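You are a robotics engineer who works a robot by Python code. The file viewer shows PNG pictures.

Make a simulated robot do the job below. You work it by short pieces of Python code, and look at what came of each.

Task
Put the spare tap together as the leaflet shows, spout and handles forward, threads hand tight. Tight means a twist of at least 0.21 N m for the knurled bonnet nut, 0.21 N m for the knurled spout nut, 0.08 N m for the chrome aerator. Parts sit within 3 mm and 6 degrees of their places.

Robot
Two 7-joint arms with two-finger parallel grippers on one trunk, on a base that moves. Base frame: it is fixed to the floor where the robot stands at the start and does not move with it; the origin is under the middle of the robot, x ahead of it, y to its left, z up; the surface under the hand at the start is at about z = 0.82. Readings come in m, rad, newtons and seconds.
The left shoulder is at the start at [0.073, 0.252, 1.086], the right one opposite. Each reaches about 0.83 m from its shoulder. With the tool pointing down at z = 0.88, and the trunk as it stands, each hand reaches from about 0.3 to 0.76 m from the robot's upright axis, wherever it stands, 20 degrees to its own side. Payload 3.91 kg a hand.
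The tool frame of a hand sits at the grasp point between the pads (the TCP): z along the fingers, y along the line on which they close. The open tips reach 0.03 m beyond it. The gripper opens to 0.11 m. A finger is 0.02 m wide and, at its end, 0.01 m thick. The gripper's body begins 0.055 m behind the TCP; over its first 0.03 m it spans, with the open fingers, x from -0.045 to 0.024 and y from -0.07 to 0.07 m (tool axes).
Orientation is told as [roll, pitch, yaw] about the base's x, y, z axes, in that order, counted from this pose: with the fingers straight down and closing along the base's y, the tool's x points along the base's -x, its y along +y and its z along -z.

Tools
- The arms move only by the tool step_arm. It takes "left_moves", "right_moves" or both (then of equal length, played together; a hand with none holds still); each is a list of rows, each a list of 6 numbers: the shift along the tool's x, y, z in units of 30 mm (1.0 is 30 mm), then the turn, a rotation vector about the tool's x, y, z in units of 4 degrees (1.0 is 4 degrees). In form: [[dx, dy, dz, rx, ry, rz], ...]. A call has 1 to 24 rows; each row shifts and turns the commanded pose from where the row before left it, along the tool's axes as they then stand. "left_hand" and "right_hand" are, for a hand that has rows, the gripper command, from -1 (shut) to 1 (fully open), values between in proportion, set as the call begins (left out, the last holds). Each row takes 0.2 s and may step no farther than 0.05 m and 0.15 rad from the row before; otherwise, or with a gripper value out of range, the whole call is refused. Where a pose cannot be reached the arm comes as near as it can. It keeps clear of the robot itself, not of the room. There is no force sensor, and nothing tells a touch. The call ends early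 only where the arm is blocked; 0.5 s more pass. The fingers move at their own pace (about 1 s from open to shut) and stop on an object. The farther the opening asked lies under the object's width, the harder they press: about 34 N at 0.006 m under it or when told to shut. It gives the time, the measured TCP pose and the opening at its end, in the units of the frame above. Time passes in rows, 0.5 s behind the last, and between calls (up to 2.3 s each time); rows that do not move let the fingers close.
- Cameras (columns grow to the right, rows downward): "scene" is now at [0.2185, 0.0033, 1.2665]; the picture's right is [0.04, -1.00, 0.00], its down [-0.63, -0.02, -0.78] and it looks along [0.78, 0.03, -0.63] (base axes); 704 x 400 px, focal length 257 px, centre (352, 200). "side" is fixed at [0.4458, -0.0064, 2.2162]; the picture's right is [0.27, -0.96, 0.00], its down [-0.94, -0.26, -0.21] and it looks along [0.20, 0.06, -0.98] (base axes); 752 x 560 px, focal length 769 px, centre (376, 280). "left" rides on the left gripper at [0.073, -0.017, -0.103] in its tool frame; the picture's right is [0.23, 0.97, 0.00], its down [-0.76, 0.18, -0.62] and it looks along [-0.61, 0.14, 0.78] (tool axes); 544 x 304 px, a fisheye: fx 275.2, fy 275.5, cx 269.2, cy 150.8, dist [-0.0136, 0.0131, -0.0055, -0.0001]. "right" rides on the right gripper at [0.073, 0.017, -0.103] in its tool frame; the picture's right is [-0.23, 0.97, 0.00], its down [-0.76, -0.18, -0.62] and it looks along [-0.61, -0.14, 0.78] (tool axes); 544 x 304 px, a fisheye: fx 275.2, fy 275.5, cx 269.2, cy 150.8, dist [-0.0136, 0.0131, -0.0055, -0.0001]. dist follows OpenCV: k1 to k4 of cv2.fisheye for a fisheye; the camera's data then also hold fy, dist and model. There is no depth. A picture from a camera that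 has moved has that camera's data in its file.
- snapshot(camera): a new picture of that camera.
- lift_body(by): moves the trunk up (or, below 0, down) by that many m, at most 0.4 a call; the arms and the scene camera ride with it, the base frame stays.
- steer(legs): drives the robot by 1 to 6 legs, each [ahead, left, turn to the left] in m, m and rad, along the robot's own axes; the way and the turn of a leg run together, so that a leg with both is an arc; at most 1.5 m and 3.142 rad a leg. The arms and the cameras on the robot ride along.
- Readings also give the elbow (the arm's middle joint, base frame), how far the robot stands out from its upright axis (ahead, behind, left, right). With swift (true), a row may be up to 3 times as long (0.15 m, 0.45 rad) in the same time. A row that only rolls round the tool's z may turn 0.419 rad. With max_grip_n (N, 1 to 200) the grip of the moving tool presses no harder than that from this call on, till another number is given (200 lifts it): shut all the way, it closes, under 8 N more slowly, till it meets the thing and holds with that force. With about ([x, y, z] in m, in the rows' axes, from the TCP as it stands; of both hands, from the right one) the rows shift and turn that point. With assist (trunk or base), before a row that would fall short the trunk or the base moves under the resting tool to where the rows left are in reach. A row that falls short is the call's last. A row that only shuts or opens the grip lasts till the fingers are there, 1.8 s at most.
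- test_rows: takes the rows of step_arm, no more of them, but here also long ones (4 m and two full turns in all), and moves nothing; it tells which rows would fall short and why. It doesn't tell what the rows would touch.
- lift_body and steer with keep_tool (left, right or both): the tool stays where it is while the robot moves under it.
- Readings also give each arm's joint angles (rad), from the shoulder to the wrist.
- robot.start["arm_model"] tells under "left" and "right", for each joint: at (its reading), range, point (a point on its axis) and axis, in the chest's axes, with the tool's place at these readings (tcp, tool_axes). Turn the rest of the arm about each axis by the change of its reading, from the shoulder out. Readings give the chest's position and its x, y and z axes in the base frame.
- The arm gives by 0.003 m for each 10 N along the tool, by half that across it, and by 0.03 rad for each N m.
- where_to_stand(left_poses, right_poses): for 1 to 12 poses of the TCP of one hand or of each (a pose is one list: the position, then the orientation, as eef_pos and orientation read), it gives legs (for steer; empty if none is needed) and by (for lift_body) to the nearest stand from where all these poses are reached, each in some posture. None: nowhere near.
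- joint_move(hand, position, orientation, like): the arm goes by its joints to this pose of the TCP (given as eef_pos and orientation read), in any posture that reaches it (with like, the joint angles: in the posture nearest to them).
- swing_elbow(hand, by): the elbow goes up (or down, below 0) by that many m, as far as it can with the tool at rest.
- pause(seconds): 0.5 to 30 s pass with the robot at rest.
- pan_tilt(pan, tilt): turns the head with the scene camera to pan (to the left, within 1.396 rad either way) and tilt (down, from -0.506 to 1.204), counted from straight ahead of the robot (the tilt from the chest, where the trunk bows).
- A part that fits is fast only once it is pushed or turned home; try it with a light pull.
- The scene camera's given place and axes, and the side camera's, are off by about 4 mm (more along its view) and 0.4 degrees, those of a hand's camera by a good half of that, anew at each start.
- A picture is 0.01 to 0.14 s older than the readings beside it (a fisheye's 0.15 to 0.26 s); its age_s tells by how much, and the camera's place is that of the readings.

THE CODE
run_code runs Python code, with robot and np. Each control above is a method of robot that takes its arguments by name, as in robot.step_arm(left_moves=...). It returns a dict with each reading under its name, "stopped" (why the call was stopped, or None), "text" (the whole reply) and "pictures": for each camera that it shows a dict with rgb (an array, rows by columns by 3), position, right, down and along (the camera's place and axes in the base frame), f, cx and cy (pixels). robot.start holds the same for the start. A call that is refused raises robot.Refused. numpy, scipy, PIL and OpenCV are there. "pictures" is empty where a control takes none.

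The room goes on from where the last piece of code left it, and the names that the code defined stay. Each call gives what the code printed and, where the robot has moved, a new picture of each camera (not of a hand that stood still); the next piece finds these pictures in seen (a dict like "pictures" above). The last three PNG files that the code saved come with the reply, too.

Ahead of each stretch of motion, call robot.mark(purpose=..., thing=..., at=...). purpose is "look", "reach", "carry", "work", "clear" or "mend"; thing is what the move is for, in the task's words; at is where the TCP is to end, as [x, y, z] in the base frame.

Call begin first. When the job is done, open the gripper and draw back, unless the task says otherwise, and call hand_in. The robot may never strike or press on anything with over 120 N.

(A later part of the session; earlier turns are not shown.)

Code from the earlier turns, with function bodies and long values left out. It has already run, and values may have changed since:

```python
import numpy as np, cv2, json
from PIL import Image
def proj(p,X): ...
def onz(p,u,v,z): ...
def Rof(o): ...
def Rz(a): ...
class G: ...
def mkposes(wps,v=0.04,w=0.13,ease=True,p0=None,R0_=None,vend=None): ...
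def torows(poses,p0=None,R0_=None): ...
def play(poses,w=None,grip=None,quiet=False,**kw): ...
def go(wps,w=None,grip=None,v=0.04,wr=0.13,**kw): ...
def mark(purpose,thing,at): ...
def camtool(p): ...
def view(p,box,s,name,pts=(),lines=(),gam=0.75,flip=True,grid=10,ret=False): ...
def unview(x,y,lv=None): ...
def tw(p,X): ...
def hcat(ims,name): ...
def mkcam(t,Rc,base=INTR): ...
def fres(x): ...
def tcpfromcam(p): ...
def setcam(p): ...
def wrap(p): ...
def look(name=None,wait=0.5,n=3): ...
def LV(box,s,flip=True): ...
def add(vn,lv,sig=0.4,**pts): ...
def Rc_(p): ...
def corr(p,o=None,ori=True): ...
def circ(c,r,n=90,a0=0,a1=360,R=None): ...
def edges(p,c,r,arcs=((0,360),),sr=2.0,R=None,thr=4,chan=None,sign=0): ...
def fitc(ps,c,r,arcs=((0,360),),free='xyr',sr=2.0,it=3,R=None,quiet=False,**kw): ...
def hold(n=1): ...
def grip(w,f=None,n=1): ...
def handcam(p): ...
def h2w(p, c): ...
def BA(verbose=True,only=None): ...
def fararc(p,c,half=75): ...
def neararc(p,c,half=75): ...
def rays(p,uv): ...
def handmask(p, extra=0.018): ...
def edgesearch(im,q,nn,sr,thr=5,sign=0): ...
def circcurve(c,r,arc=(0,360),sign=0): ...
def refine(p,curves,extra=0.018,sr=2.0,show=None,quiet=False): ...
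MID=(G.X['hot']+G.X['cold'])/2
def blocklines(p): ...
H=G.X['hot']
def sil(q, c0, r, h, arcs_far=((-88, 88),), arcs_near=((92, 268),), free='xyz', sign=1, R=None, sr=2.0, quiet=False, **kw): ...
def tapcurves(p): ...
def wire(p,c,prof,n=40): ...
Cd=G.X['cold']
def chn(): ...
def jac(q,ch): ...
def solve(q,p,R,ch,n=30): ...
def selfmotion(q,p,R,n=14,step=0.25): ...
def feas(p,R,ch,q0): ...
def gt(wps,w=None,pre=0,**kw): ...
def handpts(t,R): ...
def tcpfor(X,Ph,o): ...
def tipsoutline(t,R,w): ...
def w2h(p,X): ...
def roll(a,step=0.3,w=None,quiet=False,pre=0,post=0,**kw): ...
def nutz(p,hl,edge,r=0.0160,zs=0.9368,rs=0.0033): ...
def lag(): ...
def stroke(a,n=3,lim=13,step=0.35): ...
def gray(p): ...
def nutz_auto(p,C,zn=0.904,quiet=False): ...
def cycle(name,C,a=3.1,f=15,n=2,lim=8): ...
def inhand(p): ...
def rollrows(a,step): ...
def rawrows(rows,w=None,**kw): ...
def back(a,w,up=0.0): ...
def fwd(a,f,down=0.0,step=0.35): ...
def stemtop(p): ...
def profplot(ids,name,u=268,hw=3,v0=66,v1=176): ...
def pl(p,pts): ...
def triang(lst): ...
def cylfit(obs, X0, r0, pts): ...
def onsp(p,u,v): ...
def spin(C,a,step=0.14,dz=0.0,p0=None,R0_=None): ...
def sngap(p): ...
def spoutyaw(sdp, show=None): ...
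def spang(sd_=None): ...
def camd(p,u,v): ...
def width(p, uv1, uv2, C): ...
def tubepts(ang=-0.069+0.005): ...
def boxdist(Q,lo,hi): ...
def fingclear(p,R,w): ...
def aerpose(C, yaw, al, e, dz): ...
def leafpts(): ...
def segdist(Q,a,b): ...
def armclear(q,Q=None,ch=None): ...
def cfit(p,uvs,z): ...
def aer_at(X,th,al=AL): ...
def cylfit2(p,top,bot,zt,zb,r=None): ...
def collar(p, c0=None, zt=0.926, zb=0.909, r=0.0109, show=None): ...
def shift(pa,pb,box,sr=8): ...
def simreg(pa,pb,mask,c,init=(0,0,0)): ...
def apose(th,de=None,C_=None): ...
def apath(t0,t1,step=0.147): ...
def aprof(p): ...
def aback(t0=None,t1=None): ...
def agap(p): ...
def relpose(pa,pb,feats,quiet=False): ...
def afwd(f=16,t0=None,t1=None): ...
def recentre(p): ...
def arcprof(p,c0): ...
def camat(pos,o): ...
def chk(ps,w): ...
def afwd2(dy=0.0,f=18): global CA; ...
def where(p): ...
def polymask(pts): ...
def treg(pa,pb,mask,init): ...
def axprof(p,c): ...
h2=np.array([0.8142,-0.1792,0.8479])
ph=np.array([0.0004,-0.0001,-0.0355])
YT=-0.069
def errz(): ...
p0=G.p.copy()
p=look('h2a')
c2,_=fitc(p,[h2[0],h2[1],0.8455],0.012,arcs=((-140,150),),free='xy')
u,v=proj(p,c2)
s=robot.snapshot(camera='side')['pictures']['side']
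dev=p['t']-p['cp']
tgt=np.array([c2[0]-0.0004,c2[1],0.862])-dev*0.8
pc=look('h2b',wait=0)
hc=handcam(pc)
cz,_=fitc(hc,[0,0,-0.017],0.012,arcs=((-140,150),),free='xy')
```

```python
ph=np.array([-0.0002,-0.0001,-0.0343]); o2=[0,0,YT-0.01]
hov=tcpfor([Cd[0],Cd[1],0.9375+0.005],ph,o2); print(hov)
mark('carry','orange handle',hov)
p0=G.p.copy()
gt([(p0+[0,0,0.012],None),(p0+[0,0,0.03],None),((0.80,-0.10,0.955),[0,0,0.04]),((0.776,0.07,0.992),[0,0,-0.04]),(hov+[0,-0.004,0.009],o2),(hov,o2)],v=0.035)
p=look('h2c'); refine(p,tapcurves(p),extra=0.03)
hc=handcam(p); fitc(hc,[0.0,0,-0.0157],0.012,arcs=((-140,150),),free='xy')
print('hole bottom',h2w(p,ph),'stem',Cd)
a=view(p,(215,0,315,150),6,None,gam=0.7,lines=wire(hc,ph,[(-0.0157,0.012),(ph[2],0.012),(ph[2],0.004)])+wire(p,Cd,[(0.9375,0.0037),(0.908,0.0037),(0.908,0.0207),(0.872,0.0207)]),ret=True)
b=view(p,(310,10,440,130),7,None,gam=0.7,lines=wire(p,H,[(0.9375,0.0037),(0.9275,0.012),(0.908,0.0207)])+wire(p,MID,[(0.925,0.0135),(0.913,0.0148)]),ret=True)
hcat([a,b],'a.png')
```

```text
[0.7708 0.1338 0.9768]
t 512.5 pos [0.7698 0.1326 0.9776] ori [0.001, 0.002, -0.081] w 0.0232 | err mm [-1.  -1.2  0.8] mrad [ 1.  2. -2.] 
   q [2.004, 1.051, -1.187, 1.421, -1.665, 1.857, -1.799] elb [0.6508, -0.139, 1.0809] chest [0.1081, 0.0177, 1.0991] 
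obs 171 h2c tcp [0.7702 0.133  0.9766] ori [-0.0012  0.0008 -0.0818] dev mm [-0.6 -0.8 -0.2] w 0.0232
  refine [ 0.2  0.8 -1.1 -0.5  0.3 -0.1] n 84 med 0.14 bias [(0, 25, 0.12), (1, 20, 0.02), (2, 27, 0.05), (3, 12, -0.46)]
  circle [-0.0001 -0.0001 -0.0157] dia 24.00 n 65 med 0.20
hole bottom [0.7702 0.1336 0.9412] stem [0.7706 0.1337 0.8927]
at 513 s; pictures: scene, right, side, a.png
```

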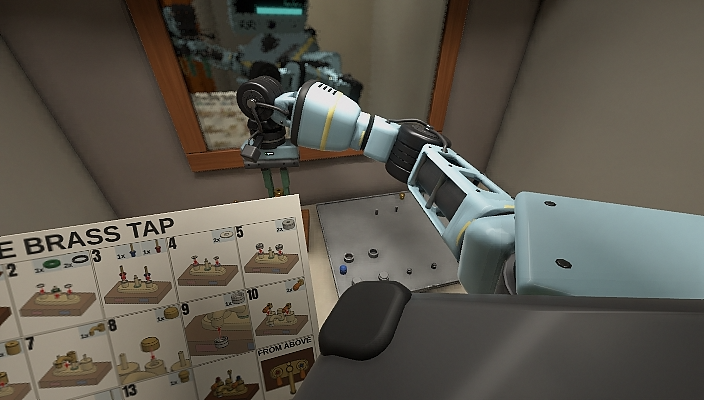

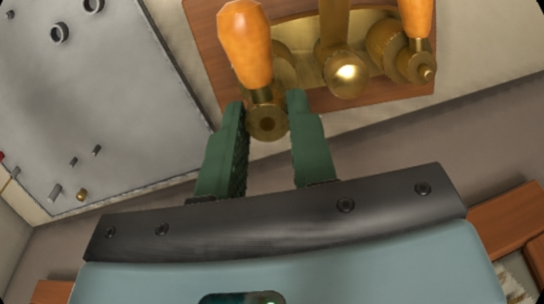

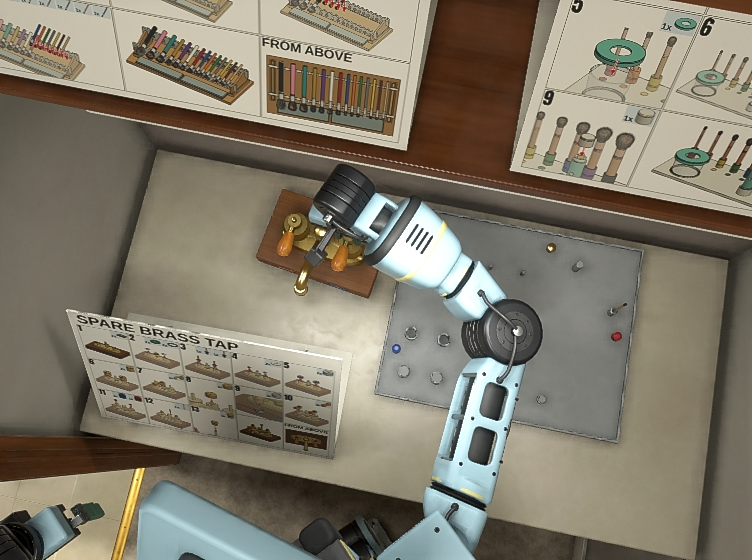

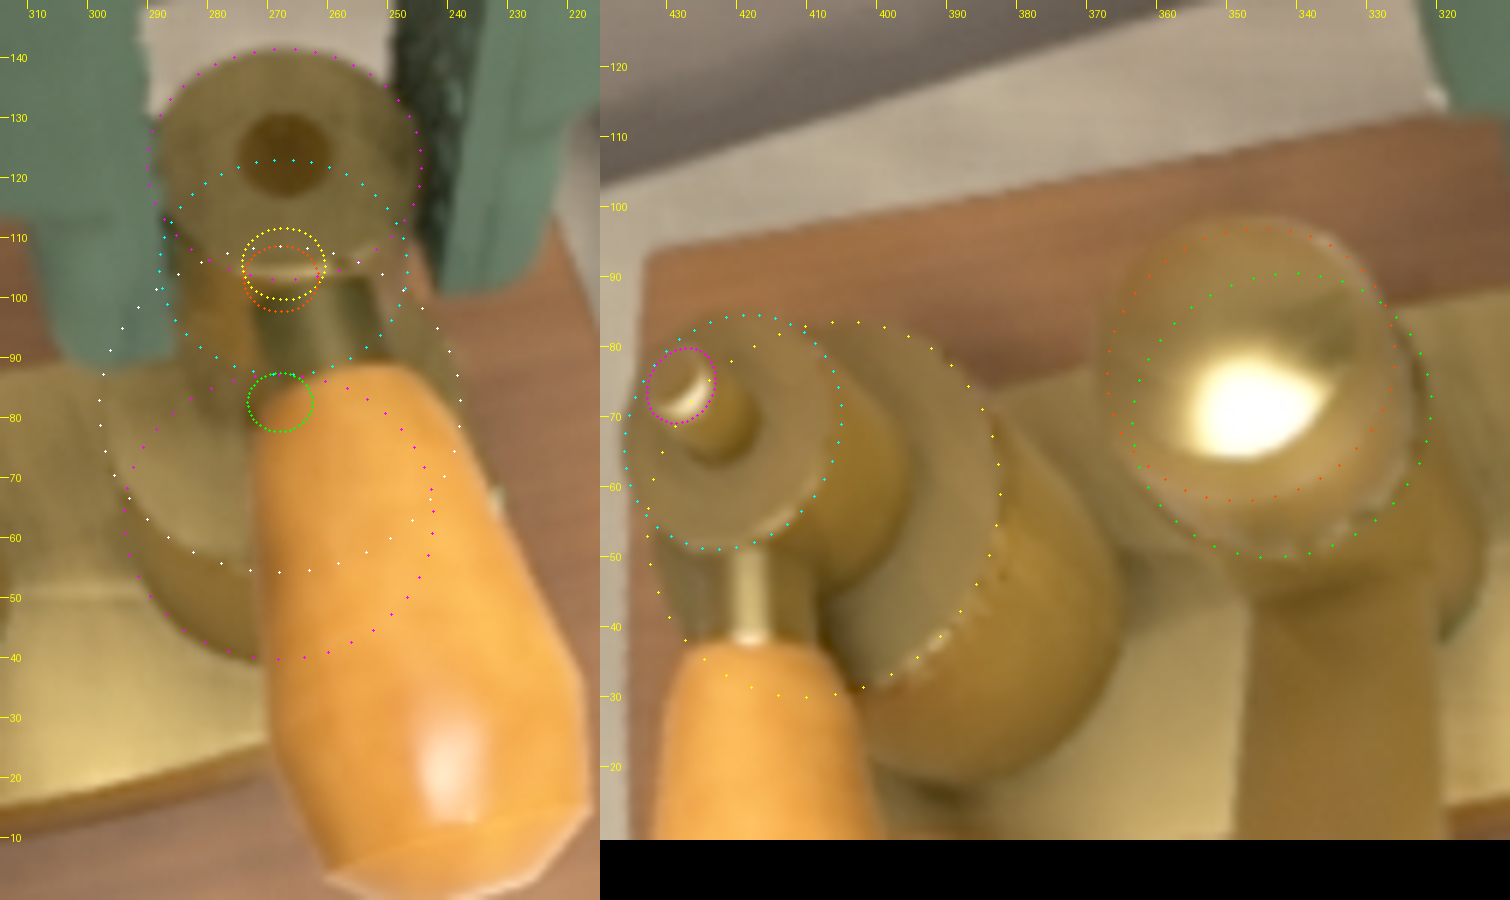

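```python
e0=errz()
p1=G.p+[0.0002,-0.0002,-0.0015]; p2=p1+[0,0,-0.0075]
mark('carry','orange handle',G.p+[0,0,-0.035])
play([(p1,G.R)]+mkposes([(p2,G.R)],v=0.003,p0=p1))
if errz()-e0<1.8:
    go([(G.p+[0,0,-0.0255],None)],v=0.007)
p=look('h2d'); refine(p,tapcurves(p),extra=0.03)
hc=handcam(p); fitc(hc,[0.0,0,-0.0157],0.012,arcs=((-140,150),),free='xy')
print('hole bottom',h2w(p,ph))
hcat([view(G.obs[i],(235,60,305,150),7,None,gam=0.7,ret=True) for i in (166,-1)],'a.png')
```

```text
t 514.3 pos [0.7706 0.1338 0.9687] ori [0.003, 0.003, -0.081] w 0.0232 | err mm [-0.4  0.2  0.9] mrad [ 3.  3. -2.] 
   q [1.986, 1.056, -1.189, 1.426, -1.667, 1.836, -1.801] elb [0.6551, -0.1421, 1.0768] chest [0.1079, 0.018, 1.099] 
t 515.7 pos [0.7701 0.1334 0.9456] ori [0.004, 0.0, -0.084] w 0.0232 | err mm [-0.9 -0.2  3.3] mrad [ 4. -0. -5.] 
   q [1.941, 1.065, -1.196, 1.44, -1.679, 1.787, -1.796] elb [0.6504, -0.1457, 1.0722] chest [0.1079, 0.0177, 1.0991] 
obs 172 h2d tcp [0.7698 0.1334 0.944 ] ori [ 0.0024  0.0014 -0.0824] dev mm [-1.2 -0.2  1.7] w 0.0232
  refine [ 0.1  0.5 -0.1 -0.5  0.5  0.5] n 61 med 0.13 bias [(0, 6, 1.0), (1, 18, 0.03), (2, 27, -0.02), (3, 10, -0.79)]
  circle [-0.0002  0.     -0.0157] dia 24.00 n 46 med 0.37
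hole bottom [0.7697 0.1339 0.9095]
at 516 s; pictures: scene, right, side, a.png
```

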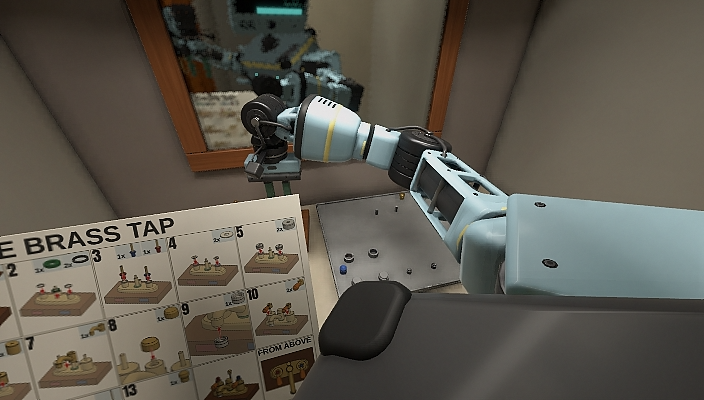

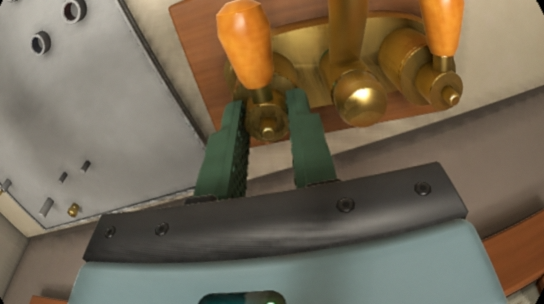

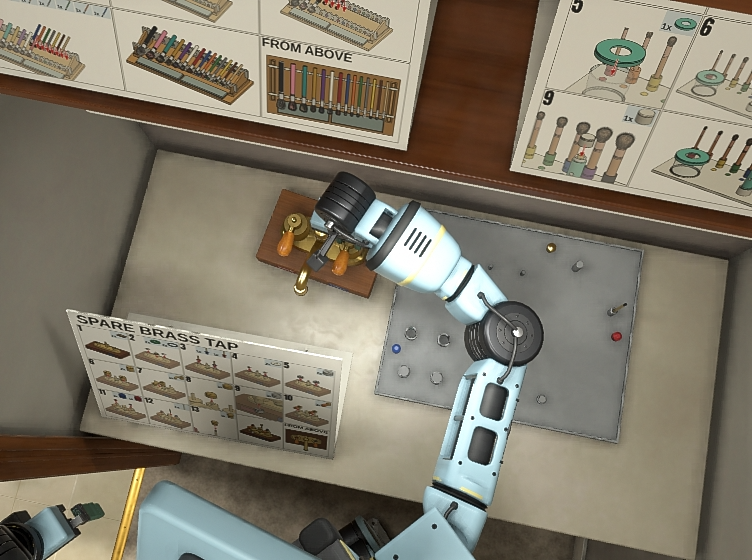

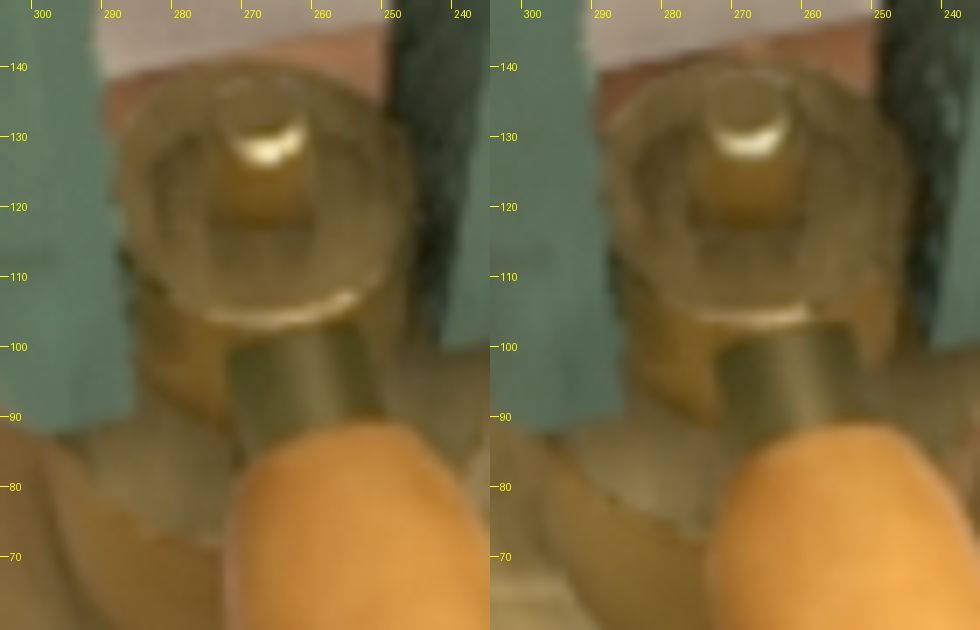

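```python
sd=robot.snapshot(camera='side')['pictures']['side']
Image.fromarray(sd['rgb'][300:400,360:480]).resize((1080,900),Image.BICUBIC).save('b.png')
B=np.array([0.6207,0.0072,0.8425])
ims=[]
for i in (164,165,166,161):
    o=G.obs[i];u,v=proj(o,B); print(i,u,v)
    ims.append(view(o,(u-28,v-28,u+28,v+40),6,None,ret=True,lines=wire(o,B,[(0.8425,0.008),(0.826,0.008)],24)))
hcat(ims,'a.png')
o=G.obs[171]; print(onz(o,59,33,0.845),onz(o,93,4,0.845))
for i,o in enumerate(G.obs):
    d=np.linalg.norm(o['position']-B); u,v=proj(o,B)
    if d<0.22 and 10<u<534 and 5<v<170: print(i,o['name'],round(d,3),round(u),round(v))
```

```text
164 24.413964769163016 8.864422261501886
165 20.28939913361569 17.436991792271755
166 5.611399442569109 23.45564904451588
161 303.8855848847786 177.06630167376838
[ 0.6618 -0.0577  0.845 ] [ 0.6588 -0.0019  0.845 ]
2 pre green 0.198 461 60
3 pre green settled 0.199 461 60
4 green low 0.178 481 81
5 green gripped 0.178 486 80
10 pre blk1 0.185 314 137
11 blk1 low 0.168 319 158
19 blk2 low 0.179 411 139
20 blk2 gripped 0.178 409 137
25 red low 0.152 286 41
26 red gripped 0.152 287 41
30 blue low 0.161 392 17
at 516 s; pictures: b.png, a.png
```

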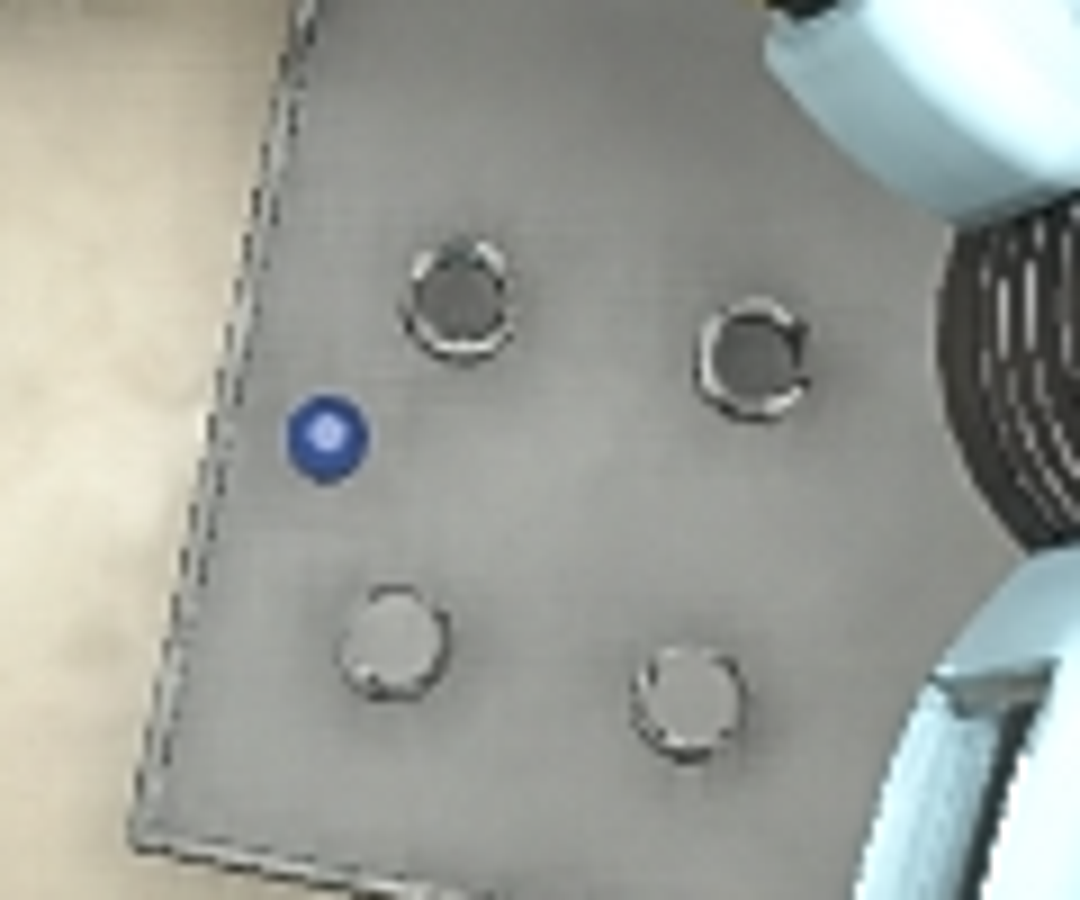

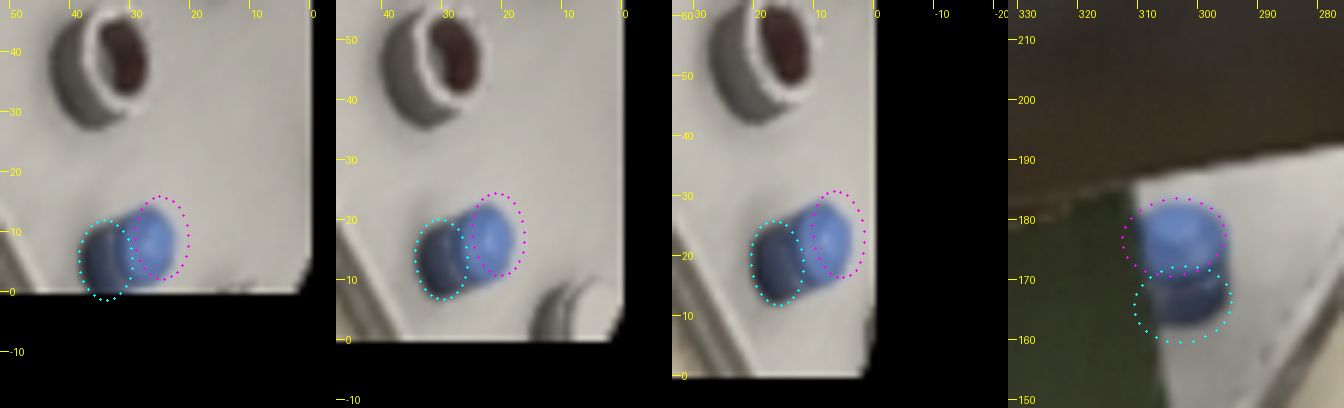

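```python
B=np.array([0.6205,0.0075,0.840]); oB=[0,0,-1.2]
p0=G.p.copy()
tgt=np.array([B[0],B[1],0.885])
ps=mkposes([(p0+[-0.005,-0.004,0.05],None),((0.70,0.07,0.98),[0,0,-0.6]),((0.63,0.012,0.91),[0,0,-1.15]),(tgt,oB)],p0=p0+[0,0,0.03],R0_=G.R)
chk(ps+[(np.array([B[0],B[1],0.858]),Rof(oB))],0.024)
mark('clear','orange handle',p0+[0,0,0.03])
play([(p0+[0,0,0.002],G.R),(p0+[0,0,0.002],G.R),(p0+[0,0,0.012],G.R),(p0+[0,0,0.03],G.R)],w=0.034,quiet=True)
mark('reach','blue cap',tgt)
t=robot.test_rows(right_moves=torows(ps))['text']; assert 'every row' in t,t
play(ps,w=0.025)
p=look('bca')
u,v=proj(p,B); view(p,(u-60,v-50,u+60,v+50),8,'a.png',lines=wire(p,B,[(0.838,0.008),(0.826,0.008)]))
```

```text
[0.7668 0.1303 0.9916] [ 0.    0.   -0.08] fing 59.5 arm [182. 114. 175. 187. 149. 145. 153.] j6 1.92 j7 -1.78
[0.7565 0.1213 0.9918] [ 0.    0.   -0.17] fing 60.8 arm [167. 104. 164. 177. 147. 145. 161.] j6 1.92 j7 -1.65
[0.7421 0.1083 0.9899] [ 0.    0.   -0.29] fing 64.5 arm [147.  92. 148. 163. 142. 143. 171.] j6 1.92 j7 -1.49
[0.7261 0.0935 0.9868] [ 0.    0.   -0.41] fing 72.0 arm [127.  79. 131. 146. 136. 138. 181.] j6 1.91 j7 -1.33
[0.7099 0.0787 0.9829] [ 0.    0.   -0.53] fing 82.0 arm [109.  67. 114. 130. 129. 132. 190.] j6 1.89 j7 -1.17
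[0.6946 0.0653 0.978 ] [ 0.    0.   -0.64] fing 92.0 arm [ 94.  57.  99. 115. 124. 123. 198.] j6 1.87 j7 -1.02
[0.6794 0.0515 0.969 ] [ 0.    0.   -0.76] fing 103.4 arm [ 82.  49.  86.  99. 120. 111. 205.] j6 1.84 j7 -0.87
[0.664  0.0377 0.9555] [ 0.    0.   -0.88] fing 113.4 arm [ 77.  41.  75.  82. 118.  96. 211.] j6 1.79 j7 -0.73
[0.649  0.0251 0.9382] [ 0.    0.   -0.99] fing 116.5 arm [ 76.  35.  66.  66. 117.  80. 215.] j6 1.73 j7 -0.59
[0.6347 0.0148 0.9177] [ 0.    0.   -1.11] fing 122.1 arm [ 75.  37.  60.  51. 116.  67. 219.] j6 1.66 j7 -0.45
[0.6248 0.0094 0.8978] [ 0.    0.   -1.18] fing 125.8 arm [ 76.  43.  60.  43. 116.  60. 220.] j6 1.6 j7 -0.36
[0.6205 0.0075 0.885 ] [ 0.   0.  -1.2] fing 127.2 arm [ 77.  48.  62.  41. 116.  58. 220.] j6 1.56 j7 -0.33
[0.6205 0.0075 0.858 ] [ 0.   0.  -1.2] fing 126.6 arm [ 84.  61.  72.  46. 118.  63. 220.] j6 1.49 j7 -0.33
t 520.2 pos [0.6216 0.0079 0.8825] ori [0.003, -0.002, -1.2] w 0.025 | err mm [ 1.1  0.4 -2.5] mrad [-1. -4.  0.] 
   q [1.684, 1.566, -1.21, 2.257, -1.613, 1.531, -0.337] elb [0.6018, -0.2999, 1.0888] chest [0.1081, 0.0176, 1.0991] 
obs 173 bca tcp [0.6214 0.0067 0.8832] ori [ 0.0034 -0.0023 -1.1994] dev mm [ 0.9 -0.8 -1.8] w 0.025
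at 521 s; pictures: scene, right, side, a.png
```

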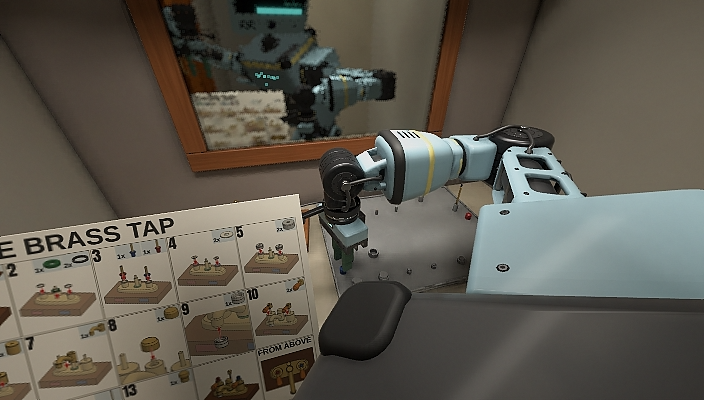

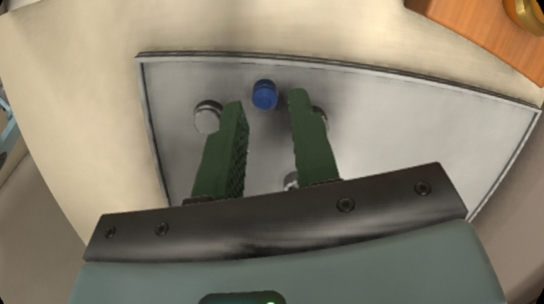

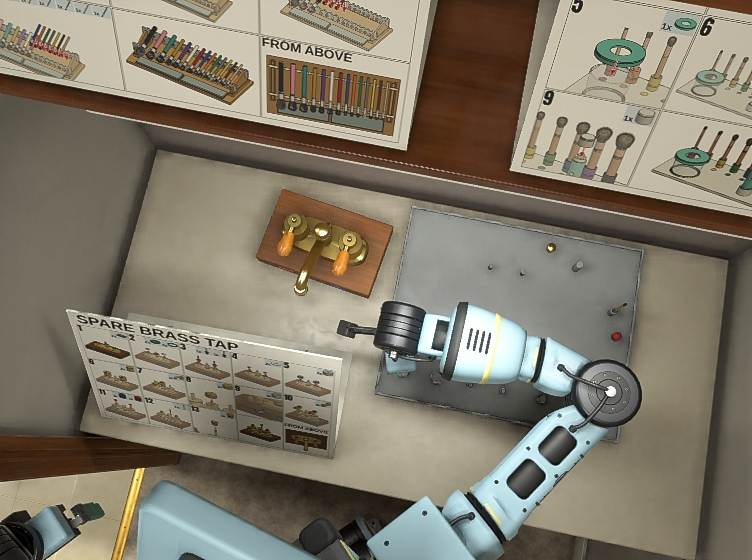

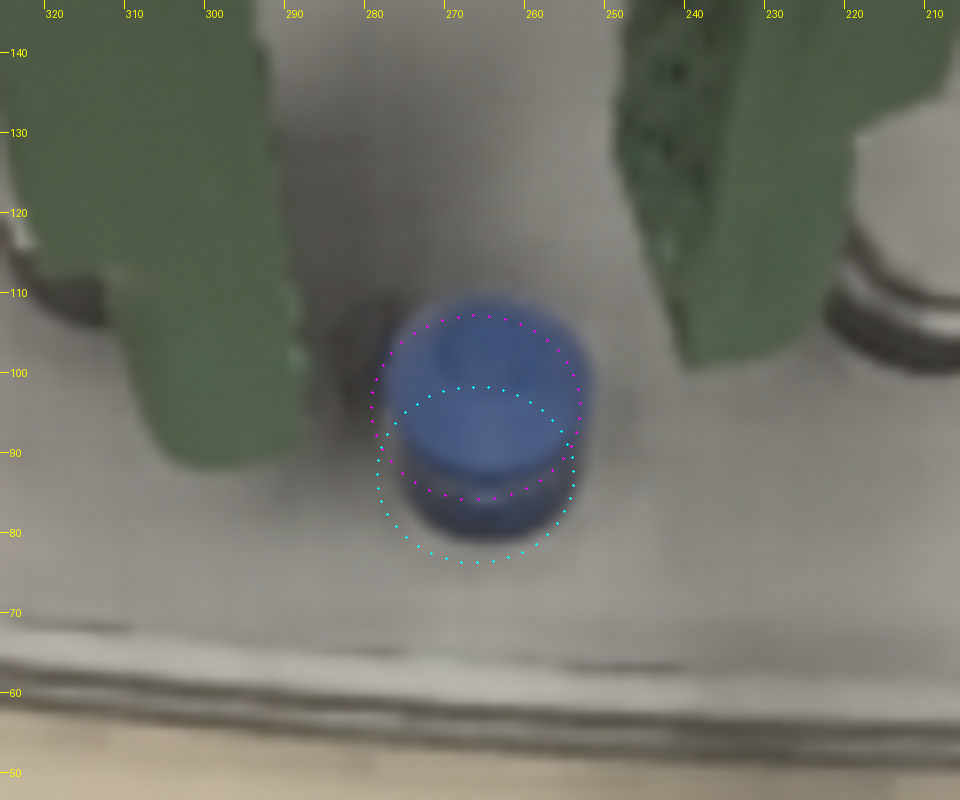

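```python
p=G.obs[173]
x=sil(p,[0.6203,0.0058,0.838],0.0077,0.012,free='xyrh',sign=0,arcs_far=((-100,100),),arcs_near=((110,250),))
x=sil(p,[0.6203,0.0058,0.839],0.0077,0.013,free='xyr',sign=0,arcs_far=((-100,100),),arcs_near=((110,250),))
u,v=proj(p,x[:3]); 
ims=[view(p,(u-22,v-28,u+22,v+18),14,None,ret=True,gam=0.55,lines=wire(p,x,[(x[2],x[3]),(x[2]-x[4],x[3])]))]
for i in (25,30,165):
    o=G.obs[i]; u,v=proj(o,x[:3]-[0,0,0.005]); ims.append(view(o,(u-20,v-20,u+20,v+20),8,None,ret=True,gam=0.55,grid=0))
hcat(ims,'a.png')
```

```text
sil [0.6197 0.0059 0.838 ] dia 16.09 h 11.44 n 83 med 0.17
  sil [0.6195 0.0061 0.839 ] dia 15.36 h 13.00 n 79 med 0.13
at 521 s; pictures: a.png
```

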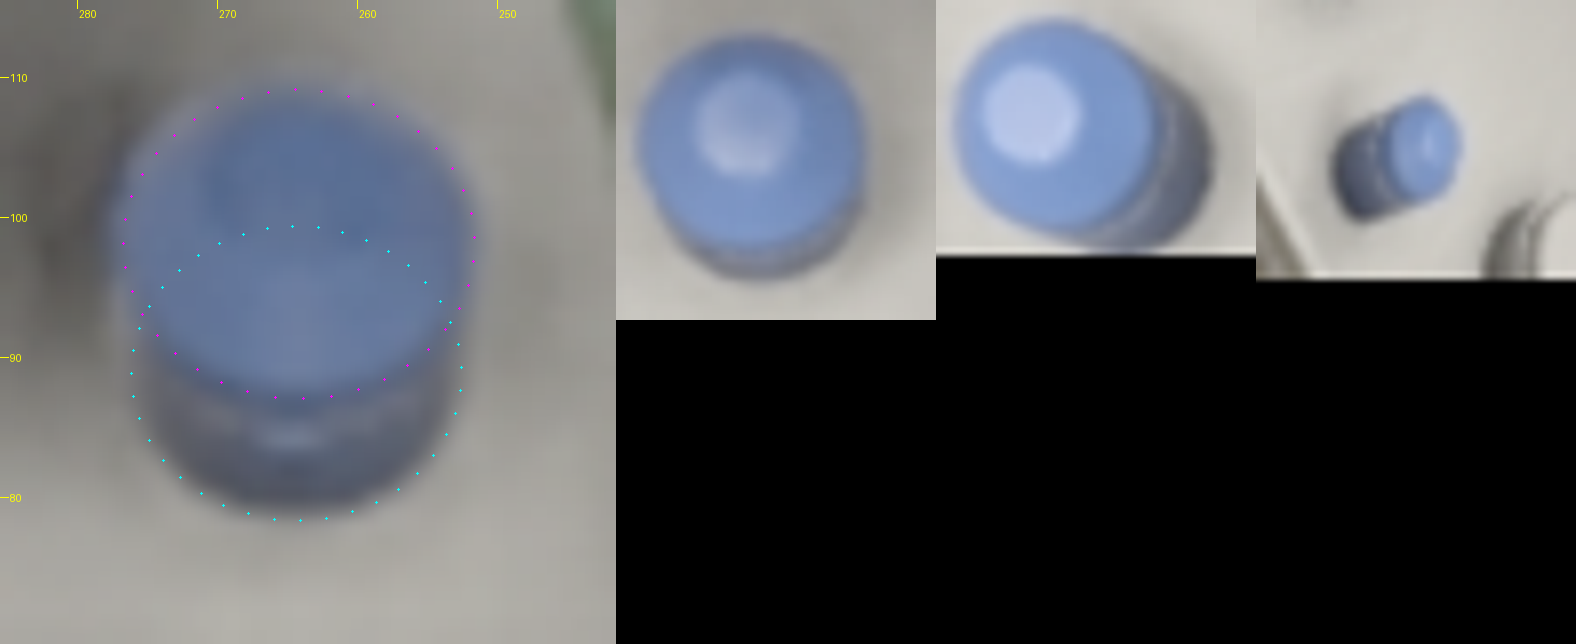

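```python
dev=p['t']-p['cp']; dev[2]=-0.002
G.p=G.p+dev*[1,0.6,0.9]
tgt=np.array([0.6196,0.006,0.8595])
mark('reach','blue cap',tgt)
go([(tgt,[-0.002,0.002,-1.2])],v=0.015,quiet=True)
grip(0.0,20)
pc=look('bcb',wait=0); hc=handcam(pc)
x=sil(hc,[0,0,-0.0215],0.008,0.0115,free='xyrh',sign=0,arcs_far=((-70,70),),arcs_near=((120,240),))
view(pc,(235,75,300,145),12,'a.png',gam=0.55,lines=wire(hc,x,[(x[2],x[3]),(x[2]-x[4],x[3])]))
```

```text
t 522.9 pos [0.6199 0.0067 0.861 ] ori [-0.002, 0.002, -1.198] w 0.0152 | err mm [0.3 0.7 1.5] mrad [-0. -0.  2.] 
   q [1.637, 1.562, -1.243, 2.251, -1.656, 1.468, -0.337] elb [0.6013, -0.2989, 1.083] chest [0.1081, 0.0177, 1.0991] 
obs 174 bcb tcp [0.6204 0.0074 0.8598] ori [-0.0029  0.0004 -1.1957] dev mm [0.8 1.4 0.3] w 0.0152
  sil [ 0.0015 -0.0004 -0.0215] dia 16.11 h 14.04 n 65 med 0.12
at 523 s; pictures: scene, right, side, a.png
```

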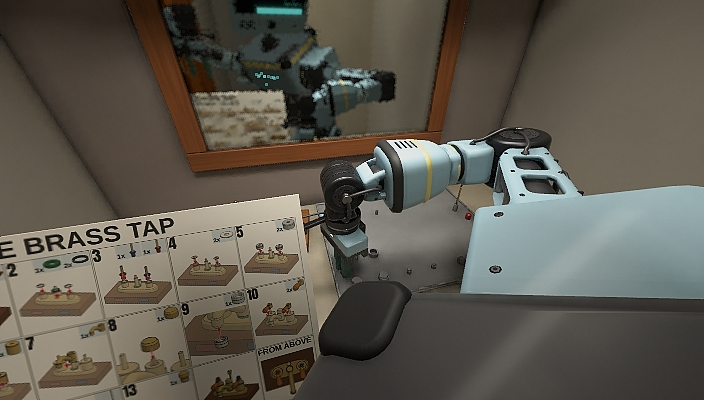

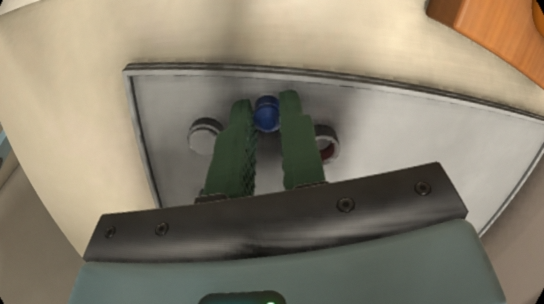

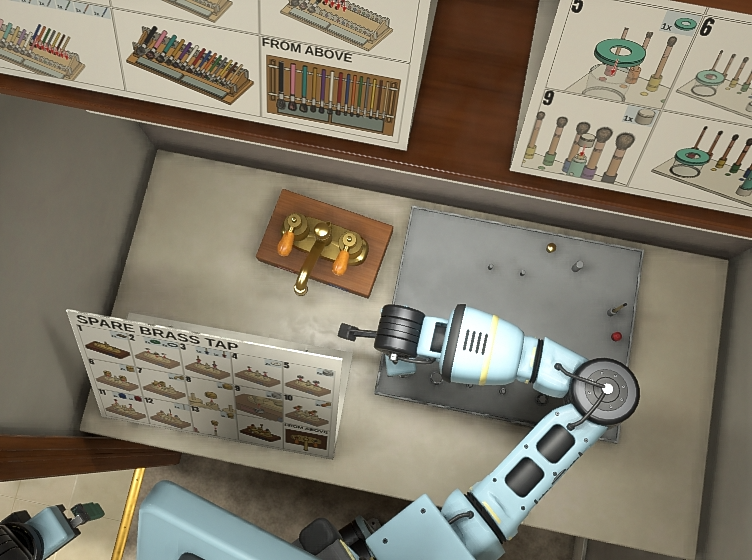

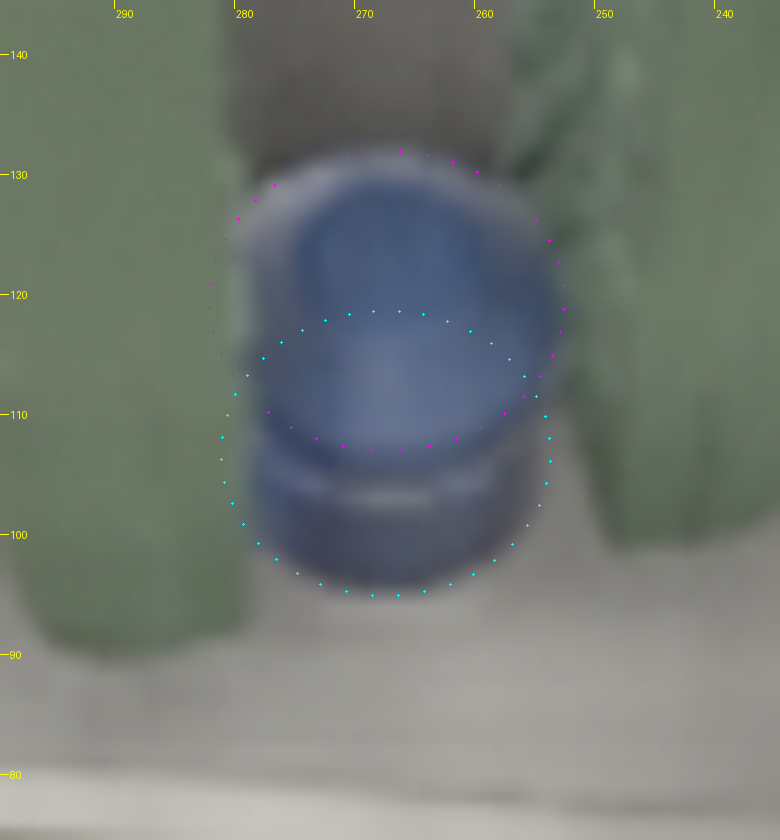

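```python
cb,rb=fitc(hc,[0.0005,0,-0.0343],0.0075,arcs=((115,245),),free='xyr')
pcap=np.array([0.0006,-0.0002,-0.0343])
hov=tcpfor([Cd[0],Cd[1],0.9375+0.005],pcap,oB); print(hov)
mark('carry','blue cap',hov)
p0=G.p.copy()
gt([(p0+[0,0,0.012],oB),(p0+[0.002,0.001,0.035],None),((0.67,0.045,0.965),None),((0.745,0.11,0.995),None),(hov+[-0.002,-0.002,0.008],oB),(hov,oB)],v=0.035)
p=look('bcc'); refine(p,tapcurves(p),extra=0.03)
hc=handcam(p); print(shift(pc,p,(256,98,278,130),sr=4))
print('cap bottom',h2w(p,pcap),'stem',Cd)
view(p,(225,40,310,145),9,'a.png',gam=0.7,lines=wire(hc,pcap,[(pcap[2],0.0075),(pcap[2],0.004)])+wire(p,Cd,[(0.9375,0.0037),(0.9275,0.0037),(0.9275,0.012),(0.909,0.012),(0.908,0.0207)]))
```

```text
circle [ 0.0002 -0.0003 -0.0343] dia 14.95 n 32 med 0.06
[0.7706 0.1343 0.9768]
t 525.4 pos [0.7688 0.1338 0.9798] ori [0.003, -0.001, -1.196] w 0.0151 | err mm [-1.8 -0.5  3. ] mrad [ 0. -3.  4.] 
   q [2.012, 1.044, -1.176, 1.422, -1.67, 1.873, -0.677] elb [0.6498, -0.1405, 1.079] chest [0.1091, 0.019, 1.0978] 
obs 175 bcc tcp [0.7697 0.1348 0.9784] ori [ 0.0036 -0.0021 -1.1973] dev mm [-0.8  0.4  1.6] w 0.0151
  refine [-0.2  0.2 -0.7  0.2  0.3  0.1] n 41 med 0.12 bias [(1, 22, 0.1), (2, 7, 0.06), (3, 10, 0.14), (4, 2, 0.15)]
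(0.0, 0.5, 0.55)
cap bottom [0.7697 0.1343 0.9434] stem [0.7706 0.1337 0.8927]
at 526 s; pictures: scene, right, side, a.png
```

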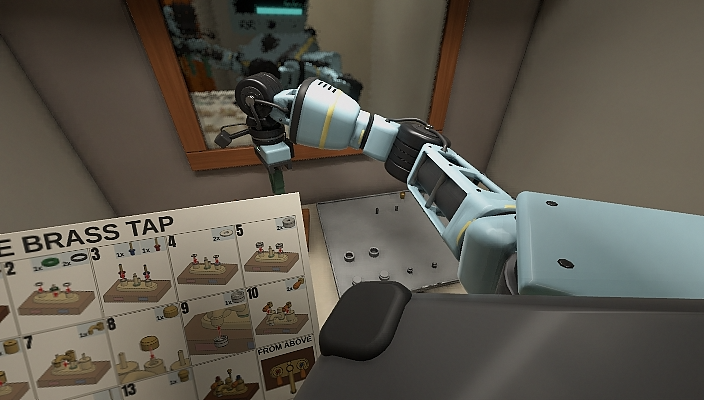

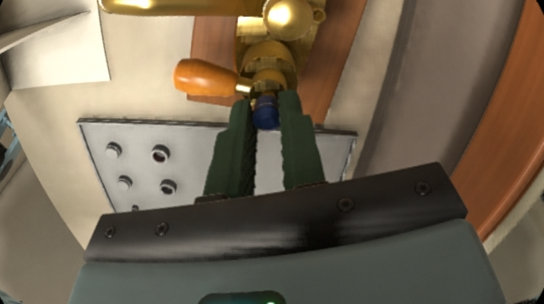

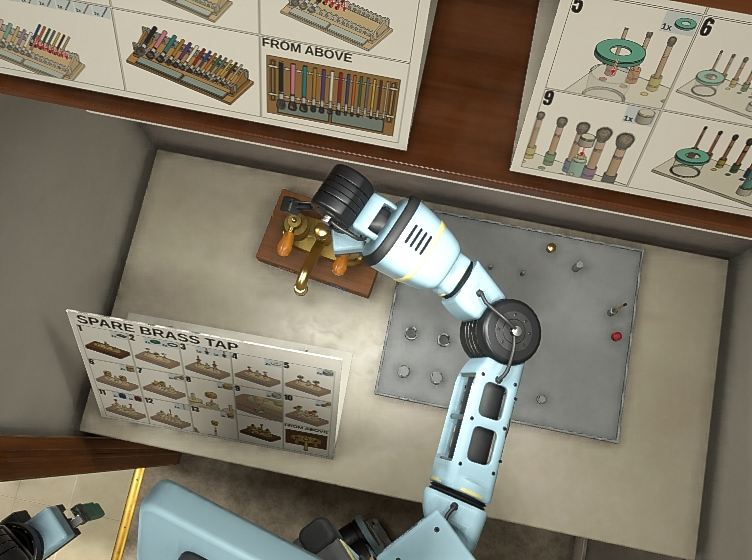

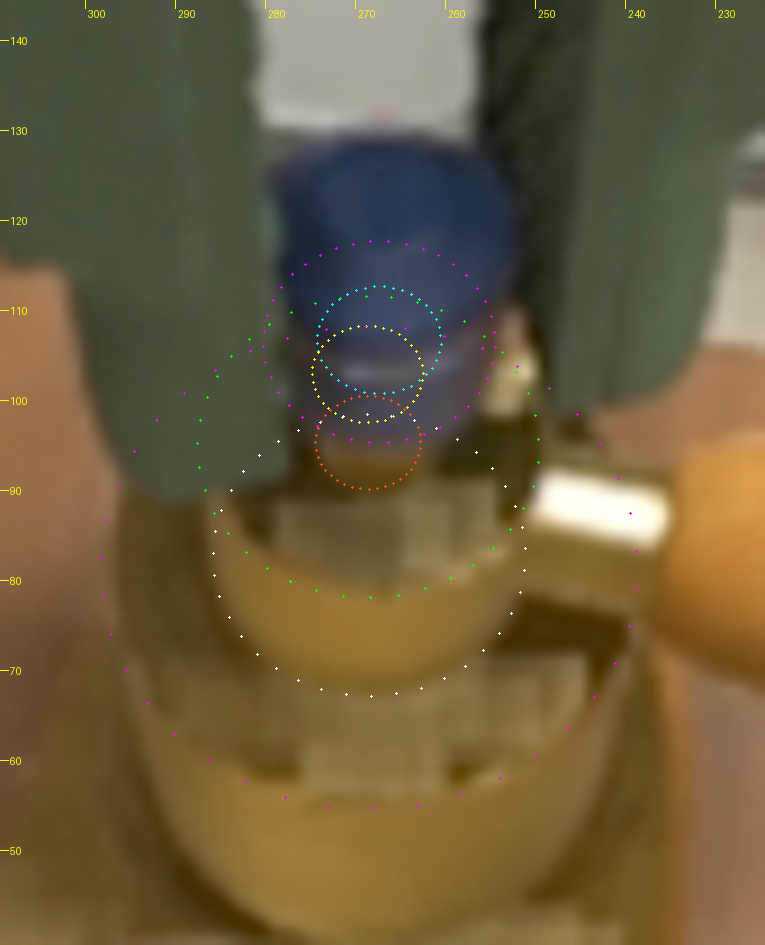

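```python
pcap=np.array([0.0003,-0.0003,-0.0343])
e0=errz()
p1=G.p+[0.0008,-0.0007,-0.003]; p2=p1+[0,0,-0.007]
mark('carry','blue cap',G.p+[0,0,-0.018])
play([(p1,G.R)]+mkposes([(p2,G.R)],v=0.003,p0=p1))
p=look('bcd'); refine(p,tapcurves(p),extra=0.03)
hc=handcam(p); print(shift(G.obs[175],p,(256,98,278,130),sr=4))
print('cap bottom',h2w(p,pcap),'stem',Cd)
view(p,(225,40,310,145),9,'a.png',gam=0.7,lines=wire(hc,pcap,[(pcap[2],0.0075)])+wire(p,Cd,[(0.9275,0.0037),(0.9275,0.012),(0.909,0.012),(0.908,0.0207)]))
```

```text
t 527.1 pos [0.7697 0.133  0.9685] ori [0.001, 0.0, -1.196] w 0.0151 | err mm [-1.7 -0.6  1.7] mrad [ 0. -1.  4.] 
   q [1.99, 1.051, -1.18, 1.428, -1.674, 1.848, -0.681] elb [0.6513, -0.1404, 1.0785] chest [0.1091, 0.0191, 1.0978] 
obs 176 bcd tcp [0.7708 0.1342 0.9675] ori [ 0.0027 -0.0011 -1.1981] dev mm [-0.5  0.6  0.7] w 0.0151
  refine [-0.2 -0.  -0.8 -0.2  0.4  0.1] n 39 med 0.15 bias [(1, 22, 0.1), (2, 7, 0.01), (3, 9, 0.41), (4, 1, -0.77)]
(0.0, 0.0, 0.94)
cap bottom [0.7706 0.1338 0.9324] stem [0.7706 0.1337 0.8927]
at 528 s; pictures: scene, right, side, a.png
```

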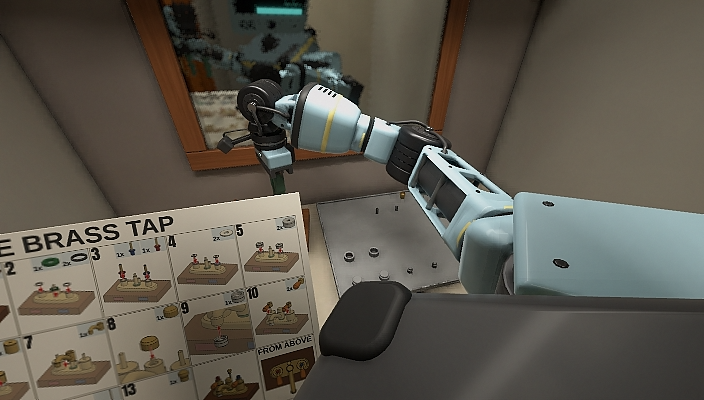

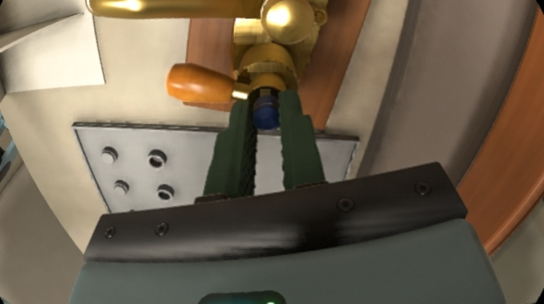

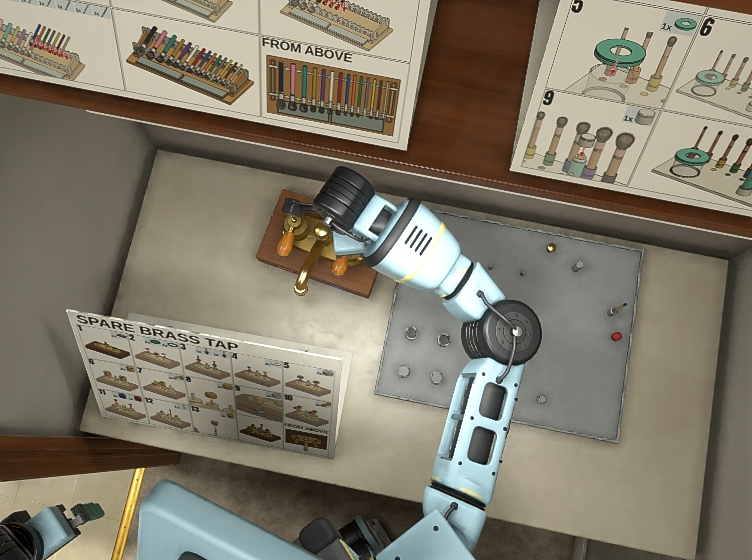

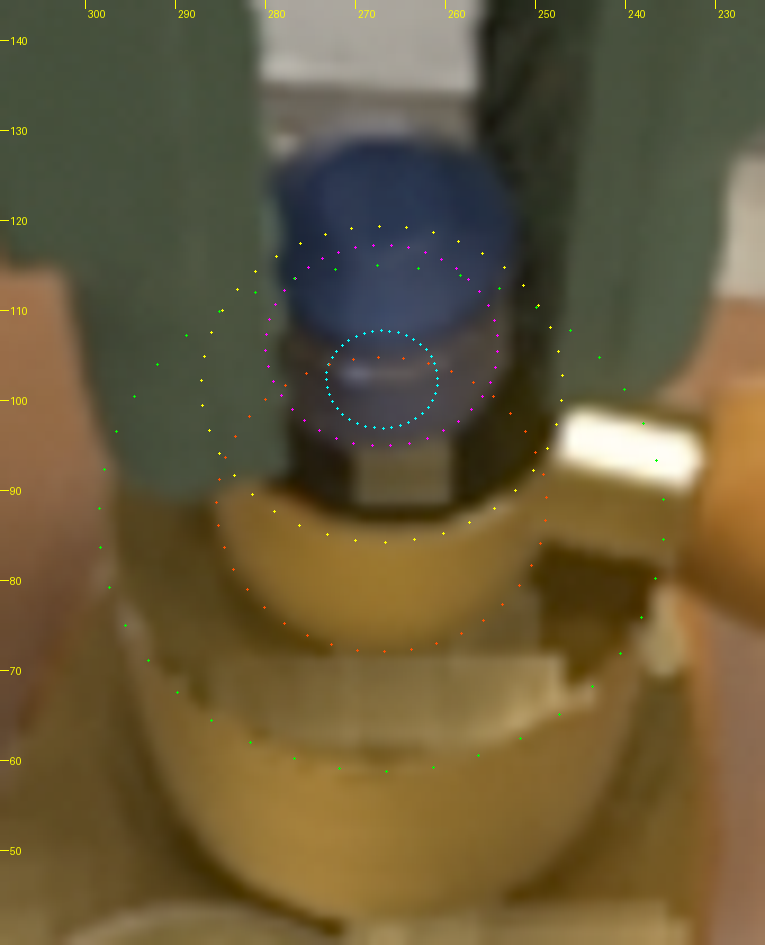

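```python
mark('work','blue cap',G.p+[0,0,-0.0095])
go([(G.p+[0,0,-0.0095],None)],v=0.003)
p=look('bce'); refine(p,tapcurves(p),extra=0.03)
hc=handcam(p); print(shift(G.obs[175],p,(256,98,278,130),sr=4))
print('cap bottom',h2w(p,pcap),'stem',Cd)
view(p,(225,40,310,145),9,'a.png',gam=0.7,lines=wire(hc,pcap,[(pcap[2],0.0075)])+wire(p,Cd,[(0.9275,0.012),(0.909,0.012),(0.908,0.0207)]))
```

```text
t 528.7 pos [0.7717 0.1328 0.9633] ori [0.008, 0.002, -1.198] w 0.0151 | err mm [ 0.3 -0.8  6. ] mrad [ 5. -7.  2.] 
   q [1.977, 1.056, -1.18, 1.435, -1.679, 1.834, -0.679] elb [0.6533, -0.1407, 1.0785] chest [0.1086, 0.0189, 1.0979] 
obs 177 bce tcp [0.7702 0.1325 0.9625] ori [ 0.0074  0.0004 -1.1978] dev mm [-1.2 -1.1  5.2] w 0.0151
  refine [ 0.3  0.9 -0.9  0.9 -0.5 -0.2] n 42 med 0.12 bias [(1, 23, 0.04), (2, 8, 0.25), (3, 9, 0.11), (4, 2, -0.41)]
(-0.25, -0.25, 0.87)
cap bottom [0.7705 0.1332 0.9273] stem [0.7706 0.1337 0.8927]
at 529 s; pictures: scene, right, side, a.png
```

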